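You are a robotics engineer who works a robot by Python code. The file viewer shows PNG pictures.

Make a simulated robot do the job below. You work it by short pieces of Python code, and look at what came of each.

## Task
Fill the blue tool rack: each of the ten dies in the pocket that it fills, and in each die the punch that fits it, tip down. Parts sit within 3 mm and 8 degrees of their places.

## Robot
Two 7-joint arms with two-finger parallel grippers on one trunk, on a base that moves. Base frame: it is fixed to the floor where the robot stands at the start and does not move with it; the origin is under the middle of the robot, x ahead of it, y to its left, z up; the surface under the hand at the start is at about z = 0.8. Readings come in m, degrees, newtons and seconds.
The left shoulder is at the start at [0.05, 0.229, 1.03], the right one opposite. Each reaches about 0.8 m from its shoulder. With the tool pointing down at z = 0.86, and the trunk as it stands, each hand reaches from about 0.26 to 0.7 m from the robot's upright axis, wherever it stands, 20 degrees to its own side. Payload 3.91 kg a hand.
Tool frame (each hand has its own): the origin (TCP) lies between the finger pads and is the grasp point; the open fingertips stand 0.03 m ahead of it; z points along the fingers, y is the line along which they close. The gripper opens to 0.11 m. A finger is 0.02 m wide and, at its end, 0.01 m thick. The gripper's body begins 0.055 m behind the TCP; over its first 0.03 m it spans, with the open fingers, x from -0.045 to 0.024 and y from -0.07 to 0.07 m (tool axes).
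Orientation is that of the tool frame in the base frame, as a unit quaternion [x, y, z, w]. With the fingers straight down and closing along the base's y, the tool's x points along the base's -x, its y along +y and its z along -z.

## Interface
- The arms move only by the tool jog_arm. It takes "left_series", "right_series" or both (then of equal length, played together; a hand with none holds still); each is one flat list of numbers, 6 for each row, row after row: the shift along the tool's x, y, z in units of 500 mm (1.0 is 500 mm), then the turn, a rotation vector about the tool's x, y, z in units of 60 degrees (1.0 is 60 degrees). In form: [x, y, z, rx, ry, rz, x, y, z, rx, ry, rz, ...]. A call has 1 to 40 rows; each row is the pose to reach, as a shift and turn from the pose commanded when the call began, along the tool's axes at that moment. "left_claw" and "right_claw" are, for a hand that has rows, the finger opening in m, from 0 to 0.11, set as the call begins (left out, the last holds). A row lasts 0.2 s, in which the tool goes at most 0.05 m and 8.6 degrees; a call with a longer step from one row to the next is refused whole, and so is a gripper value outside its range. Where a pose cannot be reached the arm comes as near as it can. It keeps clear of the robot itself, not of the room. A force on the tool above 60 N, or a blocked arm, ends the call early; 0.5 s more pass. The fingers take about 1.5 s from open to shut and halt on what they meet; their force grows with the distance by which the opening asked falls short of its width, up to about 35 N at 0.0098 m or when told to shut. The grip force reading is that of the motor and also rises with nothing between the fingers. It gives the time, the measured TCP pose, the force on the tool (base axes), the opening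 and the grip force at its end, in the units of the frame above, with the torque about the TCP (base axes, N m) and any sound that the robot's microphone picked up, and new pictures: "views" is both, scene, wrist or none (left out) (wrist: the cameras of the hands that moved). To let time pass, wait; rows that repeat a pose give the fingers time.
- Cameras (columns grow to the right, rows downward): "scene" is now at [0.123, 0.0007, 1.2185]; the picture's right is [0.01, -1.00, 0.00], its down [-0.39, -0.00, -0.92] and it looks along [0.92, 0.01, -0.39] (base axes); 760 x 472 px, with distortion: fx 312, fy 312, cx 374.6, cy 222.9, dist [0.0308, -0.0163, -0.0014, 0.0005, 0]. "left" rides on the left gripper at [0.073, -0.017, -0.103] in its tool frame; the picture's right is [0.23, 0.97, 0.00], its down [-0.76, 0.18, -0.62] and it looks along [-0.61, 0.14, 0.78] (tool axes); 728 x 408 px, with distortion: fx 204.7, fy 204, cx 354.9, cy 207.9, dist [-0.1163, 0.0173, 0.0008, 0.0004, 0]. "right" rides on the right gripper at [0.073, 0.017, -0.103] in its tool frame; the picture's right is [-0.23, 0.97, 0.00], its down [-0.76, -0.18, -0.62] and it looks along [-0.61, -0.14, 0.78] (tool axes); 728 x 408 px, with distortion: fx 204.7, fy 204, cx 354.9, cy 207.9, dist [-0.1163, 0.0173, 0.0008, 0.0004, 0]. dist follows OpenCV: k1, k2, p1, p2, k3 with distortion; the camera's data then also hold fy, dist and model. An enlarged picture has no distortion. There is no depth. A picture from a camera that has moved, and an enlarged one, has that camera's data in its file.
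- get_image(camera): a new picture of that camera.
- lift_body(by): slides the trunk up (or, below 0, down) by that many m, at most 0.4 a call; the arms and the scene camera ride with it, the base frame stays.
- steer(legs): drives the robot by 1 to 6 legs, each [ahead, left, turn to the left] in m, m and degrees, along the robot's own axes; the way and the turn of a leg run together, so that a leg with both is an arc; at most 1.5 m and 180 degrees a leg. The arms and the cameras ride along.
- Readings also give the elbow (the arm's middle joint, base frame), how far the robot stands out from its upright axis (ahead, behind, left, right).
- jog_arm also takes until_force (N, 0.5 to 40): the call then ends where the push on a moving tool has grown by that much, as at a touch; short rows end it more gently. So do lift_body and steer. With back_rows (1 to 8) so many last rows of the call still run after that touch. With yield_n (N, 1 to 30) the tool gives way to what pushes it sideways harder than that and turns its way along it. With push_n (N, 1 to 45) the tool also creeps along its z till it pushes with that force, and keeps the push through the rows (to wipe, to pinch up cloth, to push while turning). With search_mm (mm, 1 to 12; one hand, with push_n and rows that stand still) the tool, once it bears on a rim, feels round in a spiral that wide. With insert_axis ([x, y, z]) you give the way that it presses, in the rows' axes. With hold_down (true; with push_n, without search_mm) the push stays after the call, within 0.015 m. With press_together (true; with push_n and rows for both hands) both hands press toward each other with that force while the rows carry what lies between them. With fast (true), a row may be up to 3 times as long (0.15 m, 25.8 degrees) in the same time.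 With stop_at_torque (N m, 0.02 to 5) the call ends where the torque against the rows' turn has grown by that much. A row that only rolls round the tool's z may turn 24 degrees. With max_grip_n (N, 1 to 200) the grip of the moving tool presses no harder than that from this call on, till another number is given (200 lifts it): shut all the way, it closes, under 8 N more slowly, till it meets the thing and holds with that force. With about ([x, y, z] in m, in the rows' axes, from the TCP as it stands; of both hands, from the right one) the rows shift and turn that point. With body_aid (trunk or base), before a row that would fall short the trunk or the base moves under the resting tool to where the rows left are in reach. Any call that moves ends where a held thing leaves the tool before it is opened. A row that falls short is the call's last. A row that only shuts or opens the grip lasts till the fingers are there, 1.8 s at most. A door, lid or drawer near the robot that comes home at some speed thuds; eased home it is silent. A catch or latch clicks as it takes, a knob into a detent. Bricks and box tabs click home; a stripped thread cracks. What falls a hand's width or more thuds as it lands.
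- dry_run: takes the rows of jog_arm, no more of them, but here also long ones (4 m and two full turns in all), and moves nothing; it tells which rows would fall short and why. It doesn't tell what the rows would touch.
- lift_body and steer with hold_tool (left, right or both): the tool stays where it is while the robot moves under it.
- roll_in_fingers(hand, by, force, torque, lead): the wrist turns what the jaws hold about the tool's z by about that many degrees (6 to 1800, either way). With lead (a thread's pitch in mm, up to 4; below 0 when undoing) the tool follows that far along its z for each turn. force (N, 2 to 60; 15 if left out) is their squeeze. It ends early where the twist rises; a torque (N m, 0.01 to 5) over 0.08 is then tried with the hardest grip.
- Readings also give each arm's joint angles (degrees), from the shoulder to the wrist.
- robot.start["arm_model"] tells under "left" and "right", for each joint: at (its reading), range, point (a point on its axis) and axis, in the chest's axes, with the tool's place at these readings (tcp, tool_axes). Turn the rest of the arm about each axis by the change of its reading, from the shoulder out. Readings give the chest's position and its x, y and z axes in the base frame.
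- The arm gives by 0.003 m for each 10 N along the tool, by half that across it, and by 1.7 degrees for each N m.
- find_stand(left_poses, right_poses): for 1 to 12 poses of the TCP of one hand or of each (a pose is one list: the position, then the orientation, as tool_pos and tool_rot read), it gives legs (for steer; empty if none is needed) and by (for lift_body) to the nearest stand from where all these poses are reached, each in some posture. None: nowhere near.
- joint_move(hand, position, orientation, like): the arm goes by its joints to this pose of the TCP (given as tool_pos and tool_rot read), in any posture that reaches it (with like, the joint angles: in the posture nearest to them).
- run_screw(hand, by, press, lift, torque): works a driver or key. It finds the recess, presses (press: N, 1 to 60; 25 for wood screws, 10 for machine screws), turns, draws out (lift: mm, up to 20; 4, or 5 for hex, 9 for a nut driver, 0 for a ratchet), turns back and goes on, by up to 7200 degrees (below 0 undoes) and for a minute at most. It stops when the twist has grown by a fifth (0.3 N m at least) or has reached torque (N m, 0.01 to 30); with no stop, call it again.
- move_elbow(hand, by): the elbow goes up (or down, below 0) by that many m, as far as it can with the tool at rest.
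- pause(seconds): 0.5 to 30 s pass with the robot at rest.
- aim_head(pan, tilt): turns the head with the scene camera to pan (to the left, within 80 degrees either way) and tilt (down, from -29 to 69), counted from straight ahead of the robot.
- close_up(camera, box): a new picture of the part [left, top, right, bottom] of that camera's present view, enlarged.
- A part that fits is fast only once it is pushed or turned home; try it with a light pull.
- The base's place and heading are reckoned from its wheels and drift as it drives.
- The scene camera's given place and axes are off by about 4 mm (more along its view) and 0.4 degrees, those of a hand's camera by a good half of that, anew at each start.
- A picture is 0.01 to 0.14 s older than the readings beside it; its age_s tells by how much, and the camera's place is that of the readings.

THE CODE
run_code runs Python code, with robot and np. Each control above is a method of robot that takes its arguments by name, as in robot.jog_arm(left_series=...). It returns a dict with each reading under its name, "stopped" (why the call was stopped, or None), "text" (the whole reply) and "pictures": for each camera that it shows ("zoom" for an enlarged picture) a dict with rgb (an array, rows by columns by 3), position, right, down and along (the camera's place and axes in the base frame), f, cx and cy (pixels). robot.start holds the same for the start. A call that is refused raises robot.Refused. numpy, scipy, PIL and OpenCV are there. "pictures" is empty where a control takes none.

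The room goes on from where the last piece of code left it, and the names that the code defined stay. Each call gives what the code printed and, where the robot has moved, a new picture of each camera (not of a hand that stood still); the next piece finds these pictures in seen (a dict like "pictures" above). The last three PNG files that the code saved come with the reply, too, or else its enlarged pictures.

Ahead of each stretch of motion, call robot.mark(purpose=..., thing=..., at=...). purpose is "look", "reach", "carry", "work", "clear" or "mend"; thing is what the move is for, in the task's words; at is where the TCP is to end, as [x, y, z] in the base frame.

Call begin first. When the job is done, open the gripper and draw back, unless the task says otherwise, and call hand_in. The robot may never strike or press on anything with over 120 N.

Request:
begin()

```text
The code runs in /workdir/runs/start0.
t: 0.0
left_tool_pos: [0.3846, 0.1581, 1.1024]
left_tool_rot: [0.0, 1.0, 0.0, 0.001]
left_force: [-0.6, -0.4, -0.5]
left_torque: [-0.02, 0.02, 0.01]
left_width: 0.1098
left_gripper_force: 0.1
left_joint angles: [118.6, 37.4, -77.1, 97.4, -61.1, 115.2, -110.7]
left_elbow: [0.2735, 0.3988, 1.1567]
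right_tool_pos: [0.5174, -0.2665, 1.0884]
right_tool_rot: [0.0, 1.0, 0.001, -0.001]
right_force: [0.9, -0.4, 0.9]
right_torque: [0.03, -0.02, -0.02]
right_width: 0.1101
right_gripper_force: 0.2
right_joint angles: [116.5, 37.0, -87.3, 67.0, -76.8, 115.2, -146.5]
right_elbow: [0.2845, -0.4006, 1.1482]
trunk travel left (down, up): [-0.25, 0.253]
robot x, y, heading: [-0.0022, 0.0008, 0.0]
stands out: [0.565, 0.295, 0.469, 0.461]
chest position: [-0.0007, 0.0008, 1.0298]
chest axes: [[1.0, 0.0, 0.0], [0.0, 1.0, 0.0], [0.0, 0.0, 1.0]]
head pan, tilt: [0.4, 23.1]
at 0 s; pictures: scene, right, left
```

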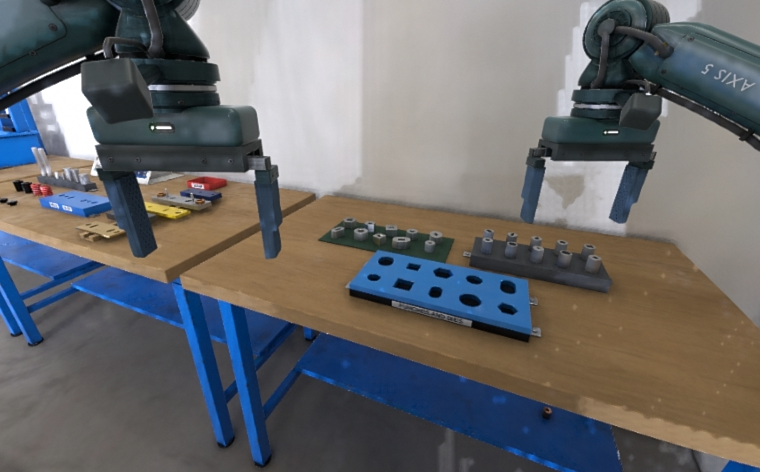

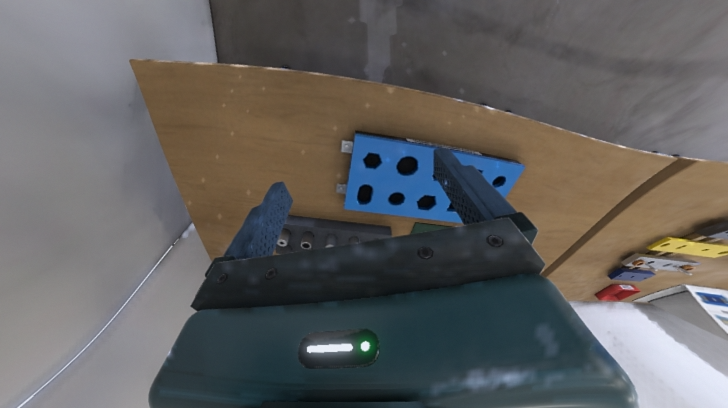

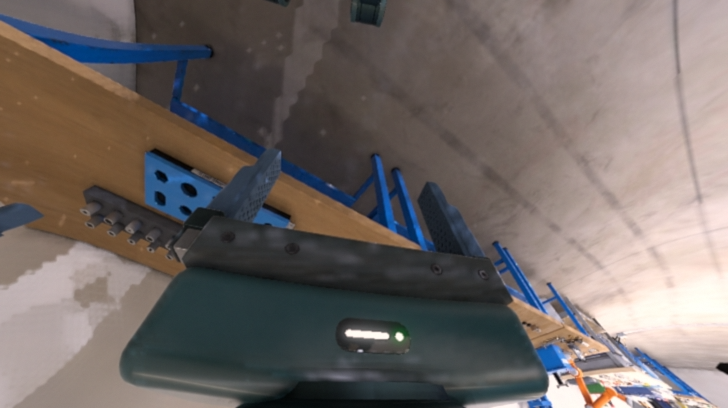

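```python
import pprint
print(robot.start.keys())
pprint.pprint(robot.start['arm_model'])
p=robot.start['pictures']['scene']
print({k:v for k,v in p.items() if k!='rgb'})
from PIL import Image
r=robot.close_up(camera='scene',box=[310,200,470,280]); Image.fromarray(r['pictures']['zoom']['rgb']).save('a.png')
print({k:v for k,v in r['pictures']['zoom'].items() if k!='rgb'}, r['pictures']['zoom']['rgb'].shape)
r=robot.close_up(camera='scene',box=[460,210,620,300]); Image.fromarray(r['pictures']['zoom']['rgb']).save('b.png')
r=robot.close_up(camera='scene',box=[335,235,555,350]); Image.fromarray(r['pictures']['zoom']['rgb']).save('c.png')
```

```text
dict_keys(['stopped', 'text', 't', 'left_tool_pos', 'left_tool_rot', 'left_force', 'left_torque', 'left_width', 'left_gripper_force', 'left_joint angles', 'left_elbow', 'right_tool_pos', 'right_tool_rot', 'right_force', 'right_torque', 'right_width', 'right_gripper_force', 'right_joint angles', 'right_elbow', 'trunk travel left (down, up)', 'robot x, y, heading', 'stands out', 'chest position', 'chest axes', 'head pan, tilt', 'pictures', 'arm_model'])
{'left': {'at': [118.6, 37.39, -77.12, 97.41, -61.05, 115.16, -110.68],
          'axis': [[0.0, -1.0, 0.0],
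                   [-0.4786, 0.0, 0.878],
                   [-0.6976, -0.6072, -0.3803],
                   [0.5854, -0.1771, -0.7912],
                   [-0.3197, 0.8464, -0.426],
                   [0.9353, 0.3538, 0.0011],
                   [-0.0013, 0.0004, 1.0]],
          'point': [[0.05, 0.1646, 0.0],
                    [0.05, 0.229, 0.0],
                    [0.1149, 0.2855, 0.0354],
                    [0.2745, 0.4018, 0.1275],
                    [0.3201, 0.3305, 0.1771],
                    [0.3853, 0.1579, 0.264],
                    [0.3854, 0.1579, 0.209]],
          'range': [[-66.0, 170.0],
                    [-23.0, 147.0],
                    [-147.0, 147.0],
                    [2.0, 144.0],
                    [-164.0, 164.0],
                    [-115.0, 115.0],
                    [-172.0, 172.0]],
          'slides': [False, False, False, False, False, False, False],
          'tcp': [0.3856, 0.1578, 0.074],
          'tool_axes': [[-1.0, -0.0008, -0.0013],
                        [-0.0008, 1.0, -0.0004],
                        [0.0013, -0.0004, -1.0]]},
 'right': {'at': [116.48, 36.96, -87.25, 66.97, -76.82, 115.16, -146.52],
           'axis': [[0.0, -1.0, 0.0],
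                    [0.4459, 0.0, -0.8951],
                    [0.7152, -0.6013, 0.3563],
                    [-0.4712, -0.0383, 0.8812],
                    [0.7549, 0.4992, 0.4254],
                    [-0.5516, 0.8341, 0.0],
                    [0.0001, 0.0001, -1.0]],
           'point': [[0.05, -0.1646, 0.0],
                     [0.05, -0.229, 0.0],
                     [0.1165, -0.2849, 0.0331],
                     [0.282, -0.3994, 0.1167],
                     [0.3636, -0.3688, 0.1616],
                     [0.5176, -0.267, 0.2484],
                     [0.5176, -0.267, 0.1934]],
           'range': [[-66.0, 170.0],
                     [-23.0, 147.0],
                     [-147.0, 147.0],
                     [2.0, 144.0],
                     [-164.0, 164.0],
                     [-115.0, 115.0],
                     [-172.0, 172.0]],
           'slides': [False, False, False, False, False, False, False],
           'tcp': [0.5176, -0.267, 0.0584],
           'tool_axes': [[-1.0, 0.0, -0.0001],
                         [0.0, 1.0, 0.0001],
                         [0.0001, 0.0001, -1.0]]}}
{'position': array([1.2300e-01, 7.0000e-04, 1.2185e+00]), 'right': array([ 0.0074, -1.    ,  0.    ]), 'down': array([-0.3925, -0.0029, -0.9197]), 'along': array([ 0.9197,  0.0068, -0.3925]), 'f': 312.0, 'cx': 374.6, 'cy': 222.9, 'fy': 312.0, 'dist': array([ 0.0308, -0.0163, -0.0014,  0.0005,  0.    ]), 'model': 'radial', 'age_s': 0.025}
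{'position': array([1.2300e-01, 7.0000e-04, 1.2185e+00]), 'right': array([ 0.0074, -1.    ,  0.    ]), 'down': array([-0.3925, -0.0029, -0.9197]), 'along': array([ 0.9197,  0.0068, -0.3925]), 'f': 1484.6, 'cx': 307.2, 'cy': 154.9, 'age_s': 0.025} (473, 760, 3)
at 0 s; pictures: a.png, b.png, c.png
```

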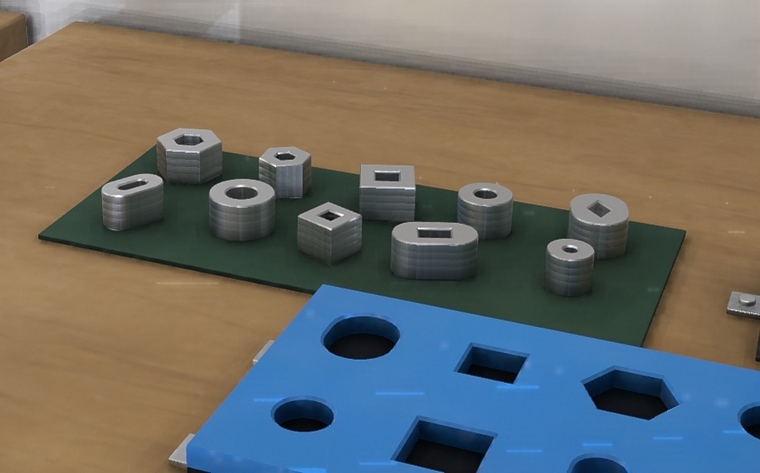

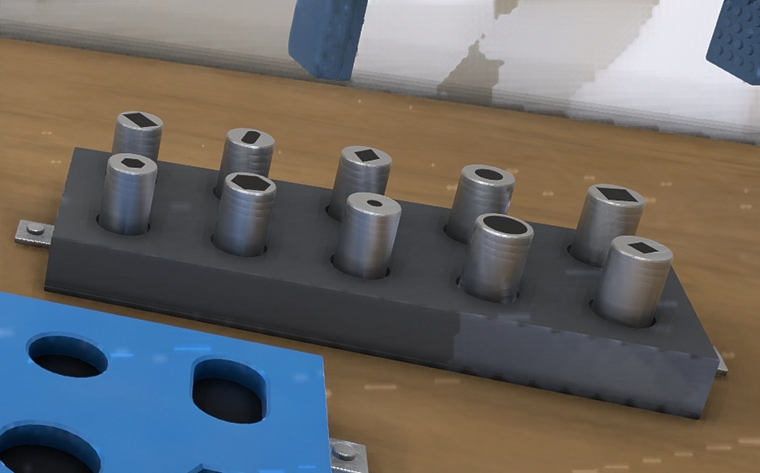

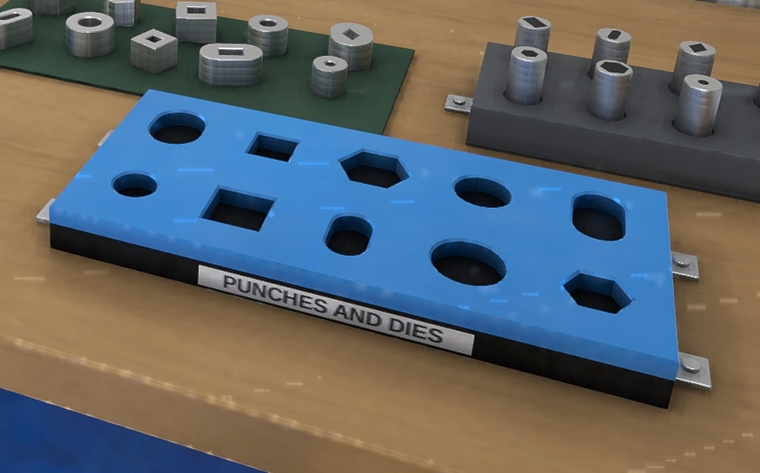

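```python
import cv2, numpy as np
from scipy.spatial.transform import Rotation as Rot
np.set_printoptions(precision=4,suppress=True,linewidth=150)
def rays(p,uv):
    uv=np.asarray(uv,float).reshape(-1,2)
    fx=p['f']; fy=p.get('fy',fx)
    if 'dist' in p and p['dist'] is not None:
        K=np.array([[fx,0,p['cx']],[0,fy,p['cy']],[0,0,1.]])
        n=cv2.undistortPointsIter(uv.reshape(-1,1,2),K,np.array(p['dist'],float),None,None,(cv2.TERM_CRITERIA_COUNT|cv2.TERM_CRITERIA_EPS,100,1e-10)).reshape(-1,2)
    else:
        n=np.c_[(uv[:,0]-p['cx'])/fx,(uv[:,1]-p['cy'])/fy]
    return n[:,:1]*np.array(p['right'])+n[:,1:]*np.array(p['down'])+np.array(p['along'])
def onz(p,uv,z):
    d=rays(p,uv); o=np.array(p['position'])
    t=(z-o[2])/d[:,2]
    return o+d*t[:,None]
def proj(p,P):
    P=np.asarray(P,float).reshape(-1,3)-np.array(p['position'])
    x=P@np.array(p['right']); y=P@np.array(p['down']); z=P@np.array(p['along'])
    x=x/z;y=y/z
    if 'dist' in p and p['dist'] is not None:
        k1,k2,p1,p2,k3=p['dist']; r2=x*x+y*y
        c=1+k1*r2+k2*r2*r2+k3*r2**3
        x,y=x*c+2*p1*x*y+p2*(r2+2*x*x), y*c+p1*(r2+2*y*y)+2*p2*x*y
    return np.c_[x*p['f']+p['cx'],y*p.get('fy',p['f'])+p['cy']]
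S0=robot.start['pictures']['scene']
print('table',onz(S0,[(182,275),(400,343),(758,440),(322,197),(678,240),(758,322)],0.8))
print('rack top',onz(S0,[(349,287),(379,250),(528,280),(531,334)],0.825))
print('mat',onz(S0,[(318,239),(344,220),(454,238),(446,262)],0.8))
print('punch tops',onz(S0,[(489,231),(487,240),(590,247),(595,258)],0.87))
print('stand',onz(S0,[(469,266),(607,292)],0.8))
Image.fromarray(S0['rgb']).resize((1520,944),Image.LANCZOS).save('a.png')
```

```text
table [[ 0.7754  0.4754  0.8   ]
 [ 0.555  -0.0416  0.8   ]
 [ 0.3863 -0.4947  0.8   ]
 [ 1.3813  0.2329  0.8   ]
 [ 0.9774 -0.8967  0.8   ]
 [ 0.6148 -0.7407  0.8   ]]
rack top [[ 0.6905  0.0604  0.825 ]
 [ 0.8608 -0.0056  0.825 ]
 [ 0.7216 -0.3379  0.825 ]
 [ 0.5532 -0.2685  0.825 ]]
mat [[ 0.9773  0.1795  0.8   ]
 [ 1.1286  0.115   0.8   ]
 [ 0.9874 -0.2361  0.8   ]
 [ 0.8421 -0.1823  0.8   ]]
punch tops [[ 0.8863 -0.2992  0.87  ]
 [ 0.8319 -0.2764  0.87  ]
 [ 0.7958 -0.5076  0.87  ]
 [ 0.7427 -0.4858  0.87  ]]
stand [[ 0.8224 -0.2372  0.8   ]
 [ 0.7137 -0.5127  0.8   ]]
at 0 s; pictures: a.png
```

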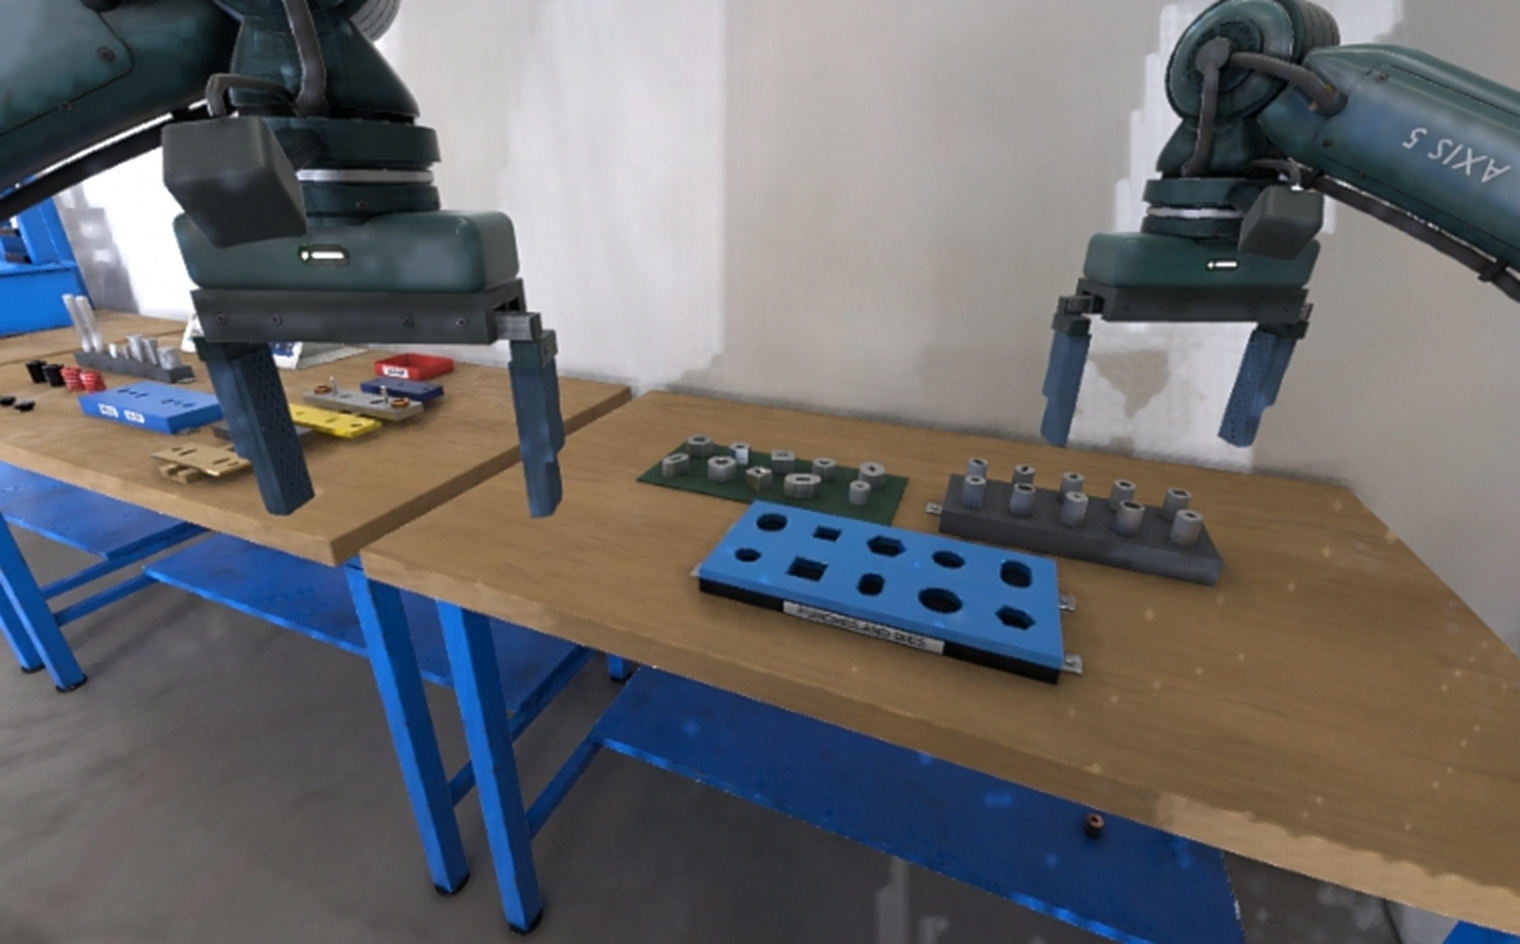

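```python
import pickle,time
def zoom(cam,c,z=6.0):
    W,H=(760,472) if cam=='scene' else (728,408)
    w,h=W/z,H/z
    l=min(max(c[0]-w/2,0),W-w); t=min(max(c[1]-h/2,0),H-h)
    r=robot.close_up(camera=cam,box=[float(l),float(t),float(l+w),float(t+h)])
    return r['pictures']['zoom']
Z0={}
for n,c in dict(d1=(365,235),d2=(415,240),r1=(400,275),r2=(480,295),r3=(500,310),p1=(515,250),p2=(570,262)).items():
    Z0[n]=zoom('scene',c); print(n,Z0[n]['f'],Z0[n]['cx'],Z0[n]['cy'],Z0[n]['rgb'].shape)
th=np.radians(-21.9); U=np.array([np.cos(th),np.sin(th),0]); V=np.array([-np.sin(th),np.cos(th),0])
def qdown(yaw):
    return (Rot.from_euler('z',yaw,degrees=True)*Rot.from_quat([0,1,0,0])).as_quat()
def PW(u,v,z,yaw=0): return list(u*U+v*V+np.array([0,0,z]))+list(qdown(-21.9+yaw))
L=[PW(0.965,0.49,0.84),PW(0.965,0.19,0.84),PW(0.965,0.19,0.92),PW(0.88,0.49,0.84),PW(0.66,0.0,0.86),PW(0.76,0.0,0.86),PW(0.66,0.27,0.86)]
R=[PW(0.935,0.05,0.88),PW(0.935,0.05,0.96),PW(0.93,-0.175,0.88),PW(0.66,0.0,0.9),PW(0.76,0.27,0.9),PW(0.66,0.27,0.9)]
r=robot.find_stand(left_poses=L,right_poses=R); print(r['text'])
Image.fromarray(Z0['d1']['rgb']).save('a.png');Image.fromarray(Z0['d2']['rgb']).save('b.png')
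```

```text
d1 1874.8 437.4 163.4 (473, 760, 3)
d2 1877.3 137.9 133.3 (473, 760, 3)
r1 1876.1 227.9 -76.7 (473, 760, 3)
r2 1880.0 -250.5 -196.7 (473, 760, 3)
r3 1882.0 -370.0 -286.8 (473, 760, 3)
p1 1882.0 -459.9 73.0 (473, 760, 3)
p2 1888.3 -789.0 0.5 (473, 760, 3)
legs: [[0.45, 0.075, 0.0], [0.0, 0.0, -30.0]]
by: 0.1
at 0 s; pictures: scene, a.png, b.png
```

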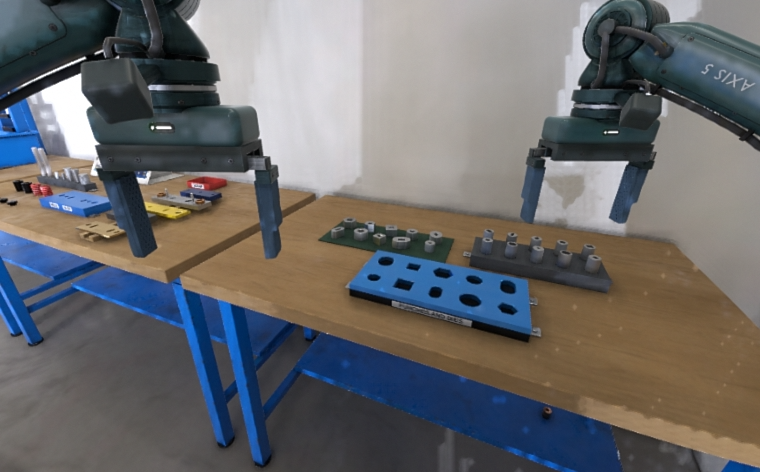

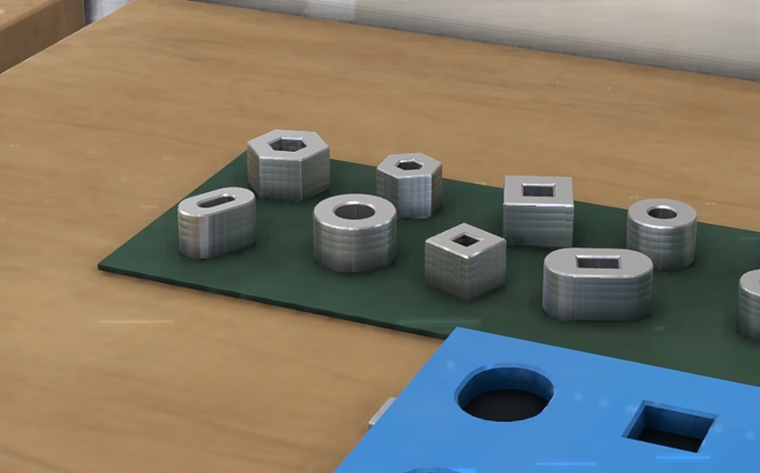

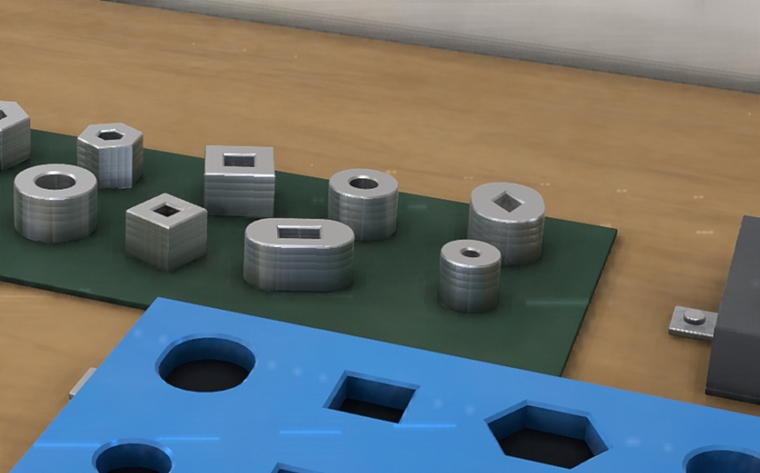

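```python
robot.mark(purpose='look',thing='bench edge and blue tool rack',at=robot.start['right_tool_pos'])
r=robot.aim_head(pan=0,tilt=58); print(r['text'])
S1=r['pictures']['scene']; print({k:v for k,v in S1.items() if k!='rgb'})
```

```text
t: 1.4
left_tool_pos: [0.3846, 0.1581, 1.1024]
left_tool_rot: [0.0, 1.0, 0.0, 0.001]
left_force: [0.2, 0.9, 0.2]
left_torque: [-0.03, 0.0, 0.02]
left_width: 0.1098
left_gripper_force: 0.1
left_joint angles: [118.6, 37.4, -77.1, 97.4, -61.1, 115.2, -110.7]
left_elbow: [0.2735, 0.3988, 1.1567]
right_tool_pos: [0.5174, -0.2664, 1.0884]
right_tool_rot: [0.0, 1.0, 0.001, -0.001]
right_force: [0.3, -0.5, -0.3]
right_torque: [0.0, 0.0, 0.03]
right_width: 0.1101
right_gripper_force: 0.1
right_joint angles: [116.5, 37.0, -87.3, 67.0, -76.8, 115.2, -146.5]
right_elbow: [0.2845, -0.4006, 1.1482]
trunk travel left (down, up): [-0.25, 0.253]
robot x, y, heading: [-0.0022, 0.0008, 0.0]
stands out: [0.565, 0.295, 0.469, 0.461]
chest position: [-0.0007, 0.0008, 1.0298]
chest axes: [[1.0, 0.0, 0.0], [0.0, 1.0, 0.0], [0.0, 0.0, 1.0]]
head pan, tilt: [0.0, 57.9]
{'position': array([0.099 , 0.    , 1.1673]), 'right': array([ 0.0001, -1.    ,  0.    ]), 'down': array([-0.8471, -0.0001, -0.5314]), 'along': array([ 0.5314,  0.0001, -0.8471]), 'f': 312.0, 'cx': 374.6, 'cy': 222.9, 'fy': 312.0, 'dist': array([ 0.0308, -0.0163, -0.0014,  0.0005,  0.    ]), 'model': 'radial', 'age_s': 0.035}
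at 1 s; pictures: scene
```

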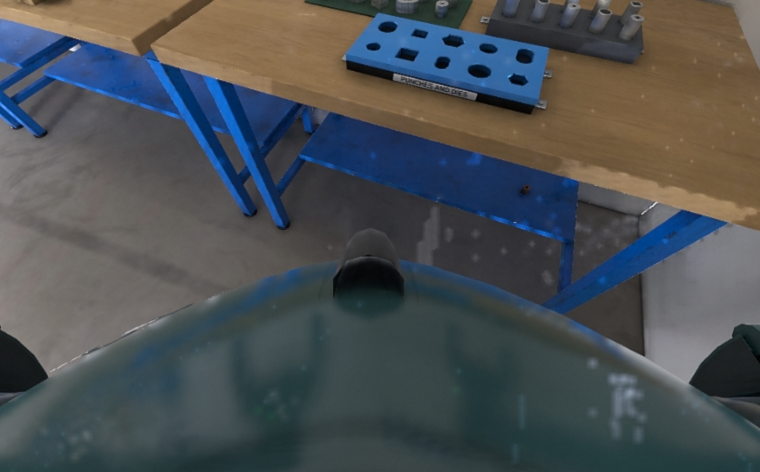

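```python
R0=robot.start['pictures']['right']
ZR0=zoom('right',(400,175),3.0); ZR1=zoom('right',(490,175),4.0)
Image.fromarray(ZR0['rgb']).save('a.png');Image.fromarray(Z0['r3']['rgb']).save('b.png');Image.fromarray(Z0['r2']['rgb']).save('c.png')
print({k:v for k,v in ZR0.items() if k!='rgb'})
```

```text
{'position': array([ 0.4447, -0.2495,  1.1916]), 'right': array([ 0.2277,  0.9738, -0.0002]), 'down': array([ 0.7619, -0.1781,  0.6228]), 'along': array([ 0.6063, -0.1419, -0.7824]), 'f': 549.1, 'cx': 220.5, 'cy': 306.0, 'age_s': 0.027}
at 1 s; pictures: a.png, b.png, c.png
```

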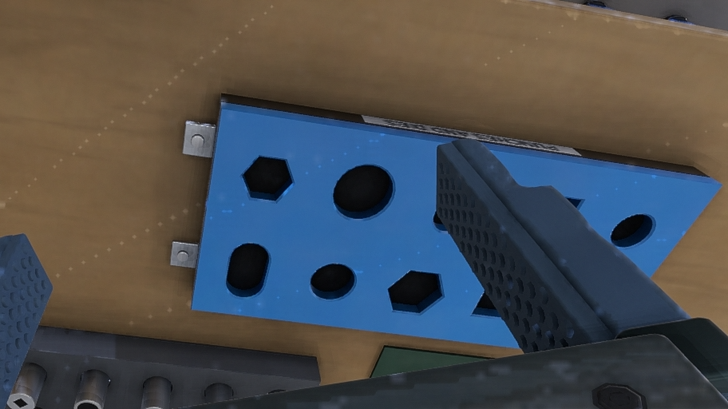

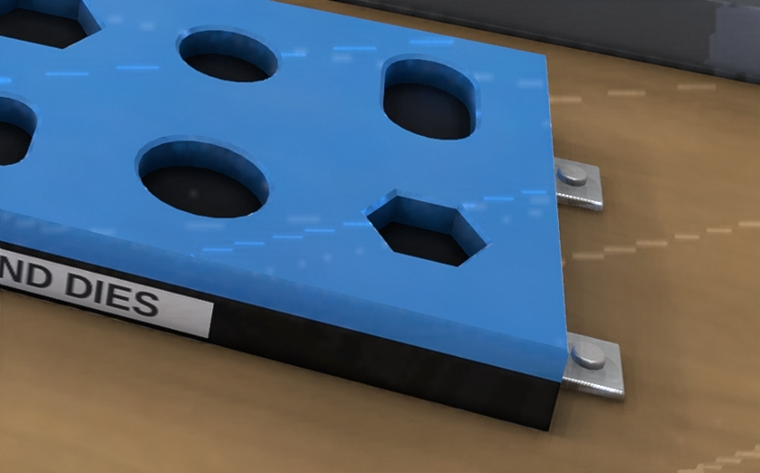

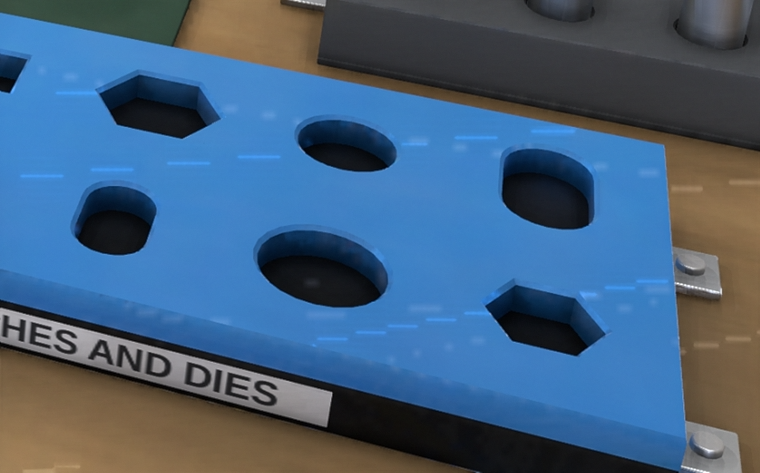

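```python
def tri(obs):
    A=np.zeros((3,3));b=np.zeros(3);L=[]
    for p,uv in obs:
        d=rays(p,uv)[0]; d/=np.linalg.norm(d); o=np.array(p['position'])
        M=np.eye(3)-np.outer(d,d); A+=M; b+=M@o; L.append((M,o))
    X=np.linalg.solve(A,b)
    return X,[round(float(np.linalg.norm(M@(X-o))),4) for M,o in L]
print('back right top',tri([(ZR0,(192,309)),(Z0['r3'],(546,55))]))
print('front right top',tri([(ZR0,(220,107)),(Z0['r3'],(567,350))]))
print('front right bottom',tri([(ZR0,(221,94)),(Z0['r3'],(549,430))]))
print('screw front',tri([(ZR0,(197,143)),(Z0['r3'],(589,353))]))
print('screw back',tri([(ZR0,(182,257)),(Z0['r3'],(573,173))]))
AM=robot.start['arm_model']
def fk(hand,q):
    m=AM[hand]; T=np.eye(4); pts=[]
    for i in range(7):
        a=np.array(m['axis'][i]);a=a/np.linalg.norm(a); p=np.array(m['point'][i])
        R_=Rot.from_rotvec(a*np.radians(q[i]-m['at'][i])).as_matrix()
        M=np.eye(4);M[:3,:3]=R_;M[:3,3]=p-R_@p
        pts.append(T[:3,:3]@p+T[:3,3]); T=T@M
    return T[:3,:3]@np.array(m['tcp'])+T[:3,3], T[:3,:3]@np.array(m['tool_axes']).T, pts
from scipy.optimize import least_squares
def ik(hand,P,Rm,q0,w=1e-5):
    rg=np.array(AM[hand]['range'])
    q0=np.clip(q0,rg[:,0]+.5,rg[:,1]-.5)
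    def f(q):
        p,R_,_=fk(hand,q)
        return np.r_[p-P,0.2*Rot.from_matrix(R_@Rm.T).as_rotvec(),w*(q-q0)]
    s=least_squares(f,q0,bounds=(rg[:,0],rg[:,1]))
    return s.x,np.linalg.norm(s.fun[:6])
Rd=lambda yaw: Rot.from_quat(qdown(yaw)).as_matrix()
for x,y,z in [(0.6,0.35,-0.27),(0.6,0.05,-0.27),(0.6,0.05,-0.2),(0.3,-0.135,-0.27),(0.3,0.135,-0.27),(0.4,-0.135,-0.27)]:
    q,e=ik('left',np.array([x,y,z]),Rd(0),np.array(AM['left']['at'])); print((x,y,z),q.round(0),round(e,4),fk('left',q)[2][3])
```

```text
back right top (array([ 0.7307, -0.3419,  0.8195]), [0.0, 0.0])
front right top (array([ 0.5664, -0.277 ,  0.8228]), [0.0015, 0.0015])
front right bottom (array([ 0.5673, -0.2772,  0.7915]), [0.0007, 0.0007])
screw front (array([ 0.5972, -0.3025,  0.7948]), [0.0008, 0.0008])
screw back (array([ 0.6942, -0.3417,  0.792 ]), [0.0006, 0.0006])
(0.6, 0.35, -0.27) [  85.   37.  -97.   50.  -87.   79. -167.] 0.0 [ 0.3083  0.3995 -0.0262]
(0.6, 0.05, -0.27) [  85.    3.  -99.   42.  -87.   80. -140.] 0.0 [ 0.3591  0.223  -0.0302]
(0.6, 0.05, -0.2) [  92.    4.  -96.   45.  -84.   87. -139.] 0.0 [0.3606 0.2313 0.0061]
(0.3, -0.135, -0.27) [  85.  -10. -100.   93.  -95.   81.  -76.] 0.0 [ 0.3508  0.1571 -0.0297]
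(0.3, 0.135, -0.27) [  81.   45.  -99.  133. -105.   83.  -90.] 0.0 [ 0.2818  0.4323 -0.0385]
(0.4, -0.135, -0.27) [  86.  -10. -100.   74.  -91.   80.  -96.] 0.0 [ 0.3511  0.1565 -0.025 ]
at 1 s; pictures: none, as the robot has not moved
```

```python
def uv(P): P=np.atleast_2d(P); return np.c_[P@U,P@V,P[:,2]]
print('edge',uv(onz(S0,[(182,275),(400,343),(758,440)],0.791)))
print('dies',uv(onz(Z0['d1'],[(288,143),(409,165),(538,189),(661,211),(217,201),(354,211),(465,240),(598,261)],0.819)),uv(onz(Z0['d2'],[(507,202),(470,252)],0.819)))
print('rack',uv(onz(S0,[(349,287),(379,250),(528,280),(531,330)],0.821)))
print('pockets',uv(onz(S0,[(386,261),(373,277),(507,286),(507,309)],0.821)))
for z in (0.85,0.86,0.87): print('punch tops',uv(onz(S0,[(489,231),(487,240),(590,247),(595,258)],z)))
L0=robot.start['pictures']['left']
ZL0=zoom('left',(130,220),4.0); Image.fromarray(ZL0['rgb']).save('a.png');Image.fromarray(Z0['p1']['rgb']).save('b.png');Image.fromarray(Z0['p2']['rgb']).save('c.png')
```

```text
edge [[ 0.5513  0.745   0.791 ]
 [ 0.5395  0.171   0.791 ]
 [ 0.5522 -0.3227  0.791 ]]
dies [[0.975  0.4901 0.819 ]
 [0.9719 0.4155 0.819 ]
 [0.9682 0.3401 0.819 ]
 [0.9659 0.2725 0.819 ]
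 [0.8905 0.489  0.819 ]
 [0.9061 0.418  0.819 ]
 [0.8956 0.3527 0.819 ]
 [0.8981 0.2845 0.819 ]] [[0.969  0.1984 0.819 ]
 [0.9073 0.2028 0.819 ]]
rack [[ 0.6233  0.3163  0.821 ]
 [ 0.8077  0.3186  0.821 ]
 [ 0.8025 -0.0452  0.821 ]
 [ 0.6295 -0.0442  0.821 ]]
pockets [[ 0.7598  0.2807  0.821 ]
 [ 0.6798  0.2829  0.821 ]
 [ 0.7592 -0.0022  0.821 ]
 [ 0.6754 -0.0037  0.821 ]]
punch tops [[ 0.981   0.0534  0.85  ]
 [ 0.9186  0.0543  0.85  ]
 [ 0.9744 -0.1868  0.85  ]
 [ 0.9137 -0.1863  0.85  ]]
punch tops [[ 0.9575  0.0532  0.86  ]
 [ 0.8968  0.0541  0.86  ]
 [ 0.9511 -0.1805  0.86  ]
 [ 0.892  -0.18    0.86  ]]
punch tops [[ 0.934   0.053   0.87  ]
 [ 0.8749  0.0538  0.87  ]
 [ 0.9277 -0.1742  0.87  ]
 [ 0.8703 -0.1737  0.87  ]]
at 1 s; pictures: a.png, b.png, c.png
```

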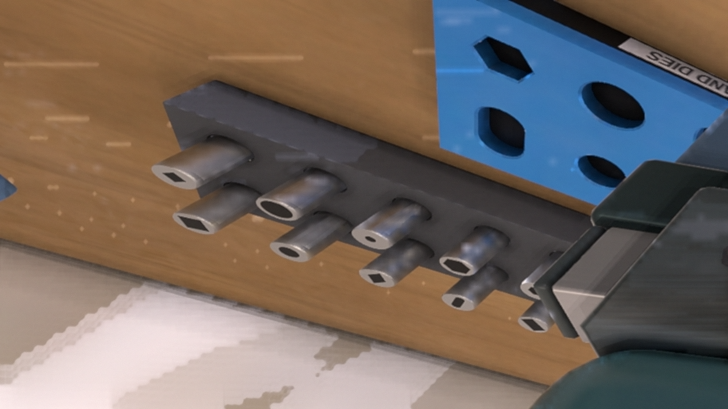

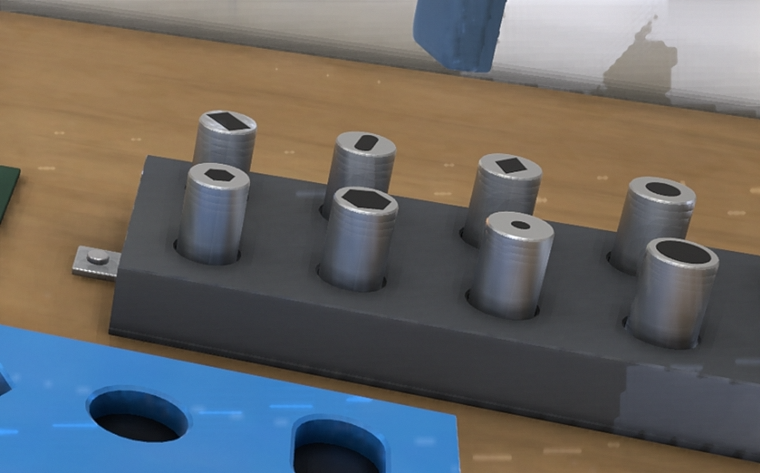

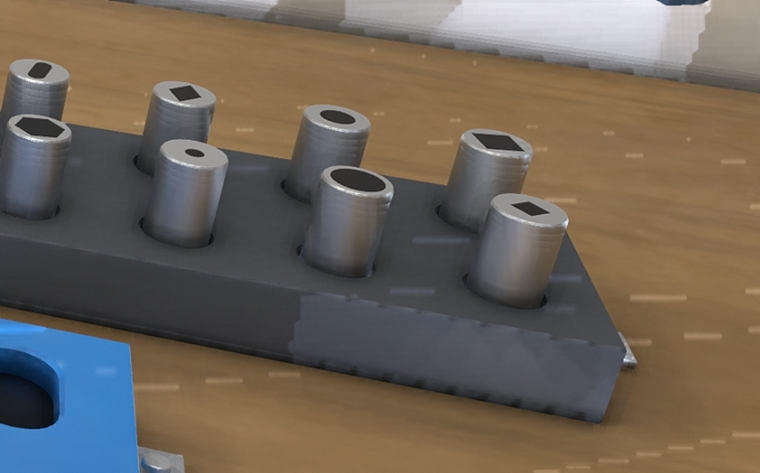

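```python
th=np.radians(-22.5); U=np.array([np.cos(th),np.sin(th),0]); V=np.array([-np.sin(th),np.cos(th),0])
tgt=0.27*U+0.13*V
d=tgt[:2]-np.array([-0.0022,0.0008]); h=th/2
leg=np.array([[np.cos(-h),-np.sin(-h)],[np.sin(-h),np.cos(-h)]])@d/(np.sin(h)/h)
print(tgt,leg)
robot.mark(purpose='reach',thing='stand at the blue tool rack',at=list(tgt+0.385*U+0.157*V+np.array([0,0,1.2])))
r=robot.aim_head(pan=0,tilt=38)
r=robot.lift_body(by=0.1)
r=robot.steer(legs=[[float(leg[0]),float(leg[1]),-22.5]]); print(r['text'])
S2=r['pictures']['scene']; print({k:v for k,v in S2.items() if k!='rgb'})
```

```text
[0.2992 0.0168 0.    ] [0.2944 0.075 ]
t: 6.8
left_tool_pos: [0.7145, 0.0155, 1.2034]
left_tool_rot: [0.193, 0.981, 0.0, 0.001]
left_force: [-0.7, -0.3, -0.6]
left_torque: [-0.01, 0.01, -0.02]
left_width: 0.1098
left_gripper_force: 0.1
left_joint angles: [118.6, 37.4, -77.0, 97.3, -61.0, 115.3, -110.7]
left_elbow: [0.708, 0.2839, 1.2568]
right_tool_pos: [0.6774, -0.4261, 1.1882]
right_tool_rot: [0.193, 0.981, 0.0, 0.0]
right_force: [0.5, 1.0, 0.4]
right_torque: [-0.01, 0.02, 0.02]
right_width: 0.1101
right_gripper_force: 0.0
right_joint angles: [116.6, 36.9, -87.3, 66.9, -76.8, 115.2, -146.6]
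right_elbow: [0.4093, -0.4584, 1.2495]
trunk travel left (down, up): [-0.349, 0.154]
robot x, y, heading: [0.295, 0.0166, -22.4]
stands out: [0.565, 0.295, 0.469, 0.461]
chest position: [0.299, 0.0167, 1.129]
chest axes: [[0.9258, -0.3781, -0.0003], [0.3781, 0.9258, -0.0001], [0.0003, 0.0, 1.0]]
head pan, tilt: [0.0, 37.9]
{'position': array([ 0.407 , -0.0284,  1.2941]), 'right': array([-0.3779, -0.9258,  0.0001]), 'down': array([-0.5692,  0.2323, -0.7887]), 'along': array([ 0.7302, -0.2981, -0.6147]), 'f': 312.0, 'cx': 374.6, 'cy': 222.9, 'fy': 312.0, 'dist': array([ 0.0308, -0.0163, -0.0014,  0.0005,  0.    ]), 'model': 'radial', 'age_s': 0.024}
at 7 s; pictures: scene, right, left
```

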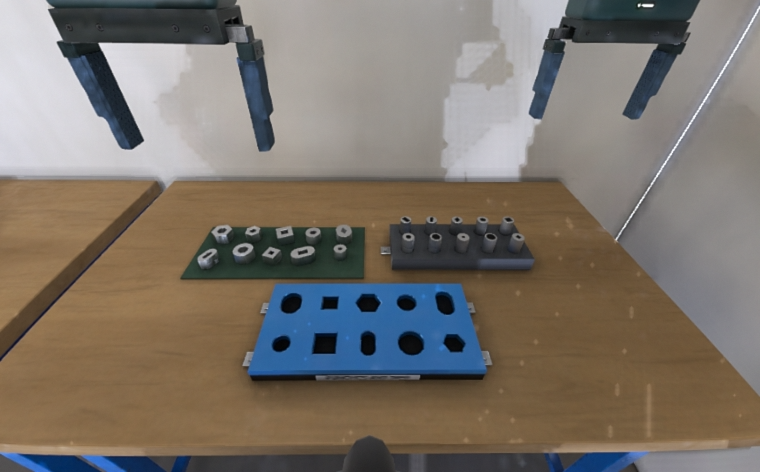

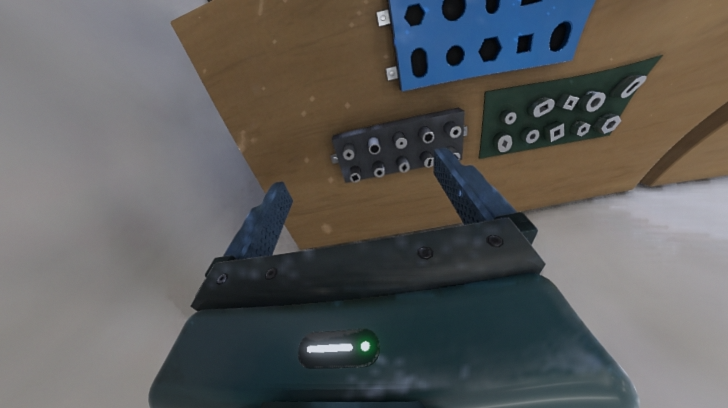

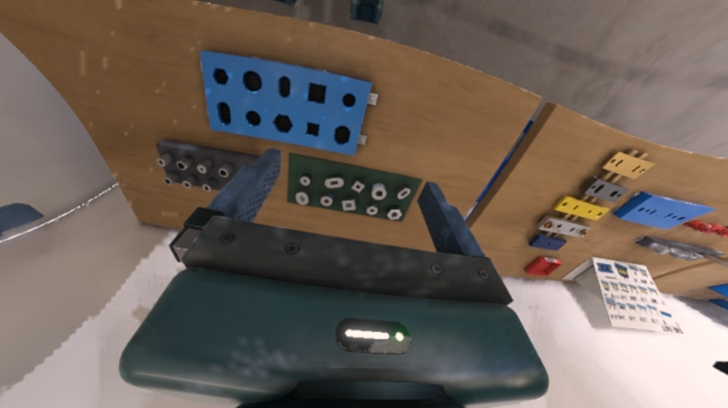

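```python
Z2={}
for n,c in dict(d1=(245,247),d2=(315,247),r1=(305,320),r2=(370,322),r3=(435,322),r4=(300,350),r5=(435,350),p1=(440,240),p2=(480,240)).items():
    Z2[n]=zoom('scene',c)
for n,c in dict(d1=(330,190),d2=(385,195),r1=(245,85),r2=(245,115),r3=(320,100),r4=(320,130),p1=(200,170)).items():
    Z2['L'+n]=zoom('left',c)
for n,c in dict(p1=(380,155),p2=(420,150),d1=(535,120),d2=(600,105),r1=(440,50),r2=(530,40)).items():
    Z2['R'+n]=zoom('right',c)
seen2=dict(seen)
print('edge',uv(onz(S2,[(100,445),(300,444),(600,443)],0.791)))
print('rack',uv(onz(S2,[(248,370),(275,283),(461,284),(487,370)],0.821)))
print('dies',uv(onz(S2,[(221,229),(344,228),(208,256),(340,248)],0.819)))
Image.fromarray(Z2['d1']['rgb']).save('a.png');Image.fromarray(Z2['d2']['rgb']).save('b.png');Image.fromarray(Z2['p2']['rgb']).save('c.png')
def PW(u,v,z,yaw=0): return list(u*U+v*V+np.array([0,0,z]))+list(qdown(-22.5+yaw))
L=[PW(0.975,0.49,0.84,90),PW(0.97,0.195,0.84,90),PW(0.97,0.195,0.92,90),PW(0.89,0.49,0.84,90),PW(0.675,0.0,0.86,90),PW(0.76,0.0,0.86,90),PW(0.675,0.28,0.86,90),PW(0.675,0.14,0.86,0)]
R=[PW(0.957,0.05,0.88,-90),PW(0.957,0.05,0.96,-90),PW(0.95,-0.18,0.88,-90),PW(0.675,0.0,0.9,-90),PW(0.76,0.28,0.9,-90),PW(0.675,0.28,0.9,-90),PW(0.675,0.14,0.9,0)]
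r=robot.find_stand(left_poses=L,right_poses=R); print(r['text'])
```

```text
edge [[ 0.5371  0.5046  0.791 ]
 [ 0.5399  0.2323  0.791 ]
 [ 0.5439 -0.1774  0.791 ]]
rack [[ 0.6266  0.3244  0.821 ]
 [ 0.7998  0.3281  0.821 ]
 [ 0.7992 -0.0382  0.821 ]
 [ 0.6285 -0.041   0.821 ]]
dies [[0.9703 0.5015 0.819 ]
 [0.9759 0.2068 0.819 ]
 [0.8775 0.493  0.819 ]
 [0.9044 0.2098 0.819 ]]
legs: None
by: None
at 7 s; pictures: scene, a.png, b.png, c.png
```

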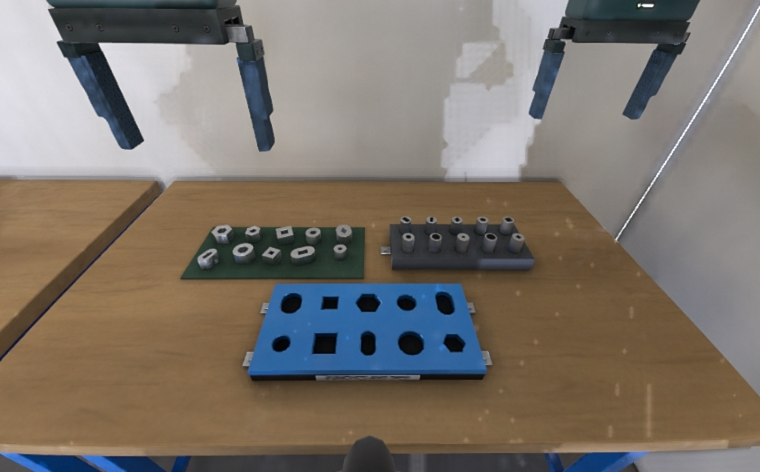

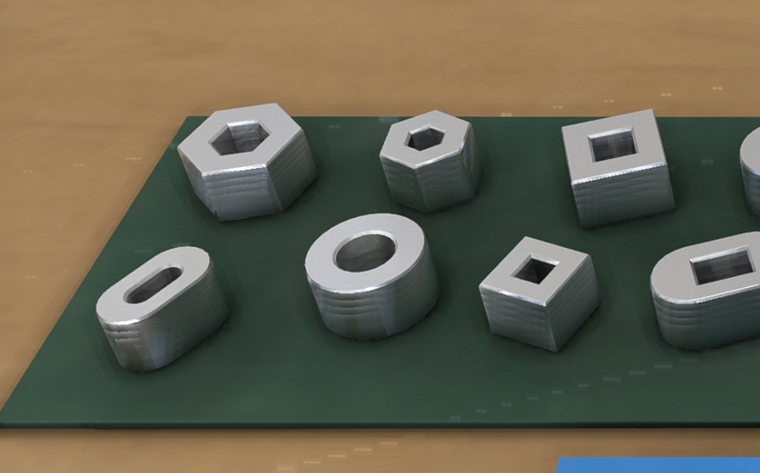

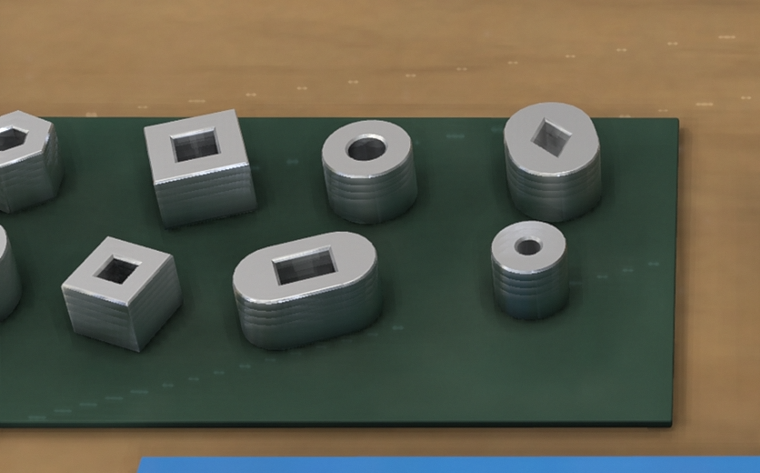

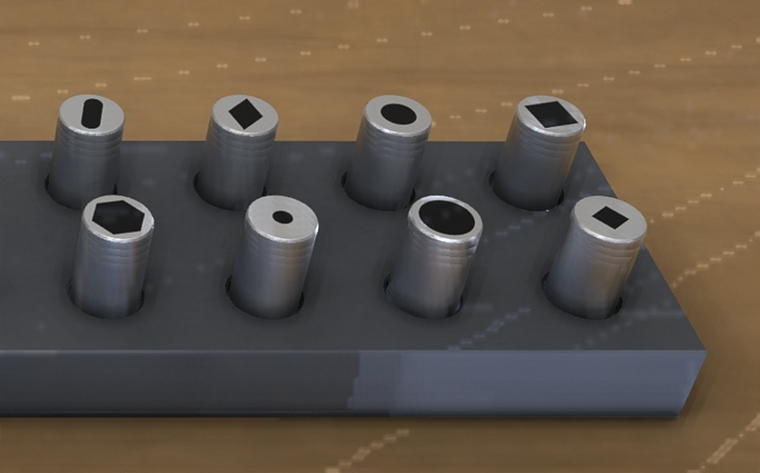

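```python
def fs(L=None,R=None):
    kw={}
    if L: kw['left_poses']=L
    if R: kw['right_poses']=R
    r=robot.find_stand(**kw); return r.get('legs'),r.get('by')
for yaw in (0,45,90,135,180):
    L=[PW(0.975,0.49,0.84,yaw),PW(0.97,0.195,0.84,yaw),PW(0.97,0.195,0.92,yaw),PW(0.89,0.49,0.84,yaw),PW(0.675,0.0,0.86,yaw),PW(0.76,0.0,0.86,yaw),PW(0.675,0.28,0.86,yaw),PW(0.675,0.14,0.86,yaw)]
    R=[PW(0.957,0.05,0.88,-yaw),PW(0.957,0.05,0.96,-yaw),PW(0.95,-0.18,0.88,-yaw),PW(0.675,0.0,0.9,-yaw),PW(0.76,0.28,0.9,-yaw),PW(0.675,0.28,0.9,-yaw),PW(0.675,0.14,0.9,-yaw)]
    print(yaw,'L',fs(L=L),'R',fs(R=R),'both',fs(L,R))
```

```text
0 L ([[0.075, 0.075, 0.0], [0.0, 0.0, -30.0]], -0.2) R ([[0.075, 0.0, 0.0], [0.0, 0.0, 30.0]], -0.2) both (None, None)
45 L ([[0.075, 0.075, 0.0], [0.0, 0.0, -30.0]], -0.2) R ([[0.075, 0.0, 0.0], [0.0, 0.0, 30.0]], -0.2) both (None, None)
90 L ([[0.075, 0.075, 0.0], [0.0, 0.0, -30.0]], -0.2) R ([[0.075, 0.0, 0.0], [0.0, 0.0, 30.0]], -0.2) both (None, None)
135 L ([[0.075, 0.075, 0.0], [0.0, 0.0, -30.0]], -0.2) R ([[0.075, 0.0, 0.0], [0.0, 0.0, 30.0]], -0.2) both (None, None)
180 L ([[0.075, 0.075, 0.0], [0.0, 0.0, -30.0]], -0.2) R ([[0.075, 0.0, 0.0], [0.0, 0.0, 30.0]], -0.2) both (None, None)
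at 7 s; pictures: scene
```

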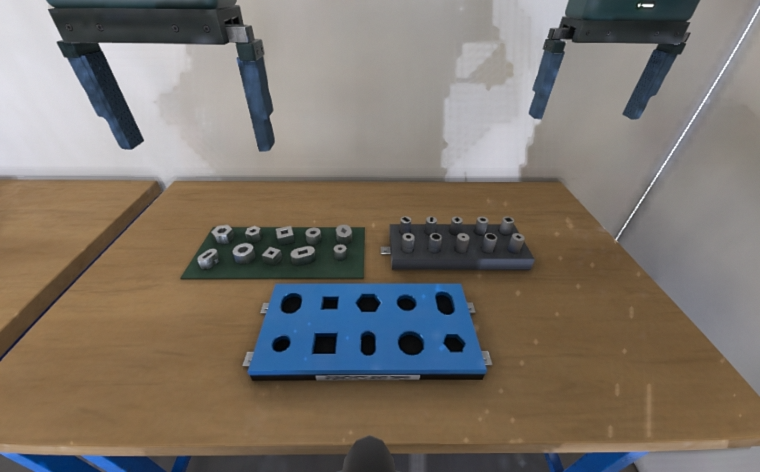

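```python
st=robot.get_image(camera='scene'); print(st['text'])
cur={'left':(np.array([0.7145,0.0155,1.2034]),Rot.from_quat([0.193,0.981,0,0.001])),'right':(np.array([0.6774,-0.4261,1.1882]),Rot.from_quat([0.193,0.981,0,0]))}
def row(p0,R0_,p,R_):
    return list(R0_.inv().apply(np.array(p)-p0)/0.5)+list(np.degrees((R0_.inv()*R_).as_rotvec())/60)
def dry(hand,poses):
    p0,R0_=cur[hand]; s=[]
    for P in poses: s+=row(p0,R0_,P[:3],Rot.from_quat(P[3:]))
    return robot.dry_run(**{hand+'_series':[float(x) for x in s]})
print(uv(np.array([0.299,0.0167,1.129])))
for du in (0.10,):
    yaw=60
    L=[PW(0.975-du,0.5,0.92,yaw),PW(0.975-du,0.5,0.84,yaw),PW(0.975-du,0.205,0.84,yaw),PW(0.975-du,0.205,0.92,yaw),PW(0.76-du,0.0,0.86,yaw),PW(0.675-du,0.0,0.86,yaw),PW(0.675-du,0.14,0.86,yaw),PW(0.675-du,0.28,0.86,yaw)]
    print(dry('left',L)['text'])
    R=[PW(0.95-du,-0.18,0.88,-yaw),PW(0.957-du,0.05,0.88,-yaw),PW(0.957-du,0.05,0.96,-yaw),PW(0.76-du,0.28,0.9,-yaw),PW(0.675-du,0.28,0.9,-yaw),PW(0.675-du,0.14,0.9,-yaw),PW(0.675-du,0.0,0.9,-yaw)]
    print(dry('right',R)['text'])
```

```text
taken
[[0.2698 0.1299 1.129 ]]
every row is in reach
every row is in reach
at 7 s; pictures: scene
```

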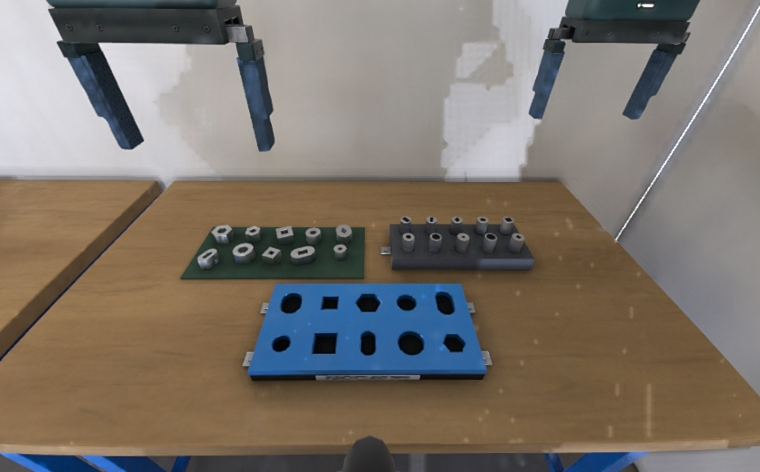

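```python
for du in (0.10,0.11):
  for yaw in (-30,0,30,90,130,170):
    L=[PW(0.975-du,0.5,0.92,yaw),PW(0.975-du,0.5,0.84,yaw),PW(0.975-du,0.205,0.84,yaw),PW(0.975-du,0.205,0.92,yaw),PW(0.76-du,0.0,0.86,yaw),PW(0.675-du,0.0,0.86,yaw),PW(0.675-du,0.14,0.86,yaw),PW(0.675-du,0.28,0.86,yaw)]
    print(du,yaw,'L',dry('left',L)['text'][:400])
    R=[PW(0.95-du,-0.18,0.88,-yaw),PW(0.957-du,0.05,0.88,-yaw),PW(0.957-du,0.05,0.96,-yaw),PW(0.76-du,0.28,0.9,-yaw),PW(0.675-du,0.28,0.9,-yaw),PW(0.675-du,0.14,0.9,-yaw),PW(0.675-du,0.0,0.9,-yaw)]
    print(du,yaw,'R',dry('right',R)['text'][:400])
```

```text
0.1 -30 L left hand would fall short: row 1, 2, 3 (row 1: joint 7 at its end (1 is at the shoulder); short by 0.113 m and 9.0 degrees; another posture of the arm reaches the last pose; with body_aid the robot looks for a place from which the rows are in reach)
0.1 -30 R right hand would fall short: row 1, 2 (row 1: joint 7 at its end (1 is at the shoulder); short by 0.091 m and 8.0 degrees; another posture of the arm reaches the last pose; with body_aid the robot looks for a place from which the rows are in reach)
0.1 0 L every row is in reach
0.1 0 R every row is in reach
0.1 30 L every row is in reach
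0.1 30 R every row is in reach
0.1 90 L every row is in reach
0.1 90 R every row is in reach
0.1 130 L every row is in reach
0.1 130 R every row is in reach
0.1 170 L every row is in reach
0.1 170 R every row is in reach
0.11 -30 L left hand would fall short: row 1, 2, 3 (row 1: joint 7 at its end (1 is at the shoulder); short by 0.106 m and 8.0 degrees; another posture of the arm reaches the last pose; with body_aid the robot looks for a place from which the rows are in reach)
0.11 -30 R right hand would fall short: row 1, 2 (row 1: joint 7 at its end (1 is at the shoulder); short by 0.082 m and 8.0 degrees; another posture of the arm reaches the last pose; with body_aid the robot looks for a place from which the rows are in reach)
0.11 0 L every row is in reach
0.11 0 R every row is in reach
0.11 30 L every row is in reach
0.11 30 R every row is in reach
0.11 90 L every row is in reach
0.11 90 R every row is in reach
0.11 130 L every row is in reach
0.11 130 R every row is in reach
0.11 170 L every row is in reach
0.11 170 R every row is in reach
at 7 s; pictures: scene
```

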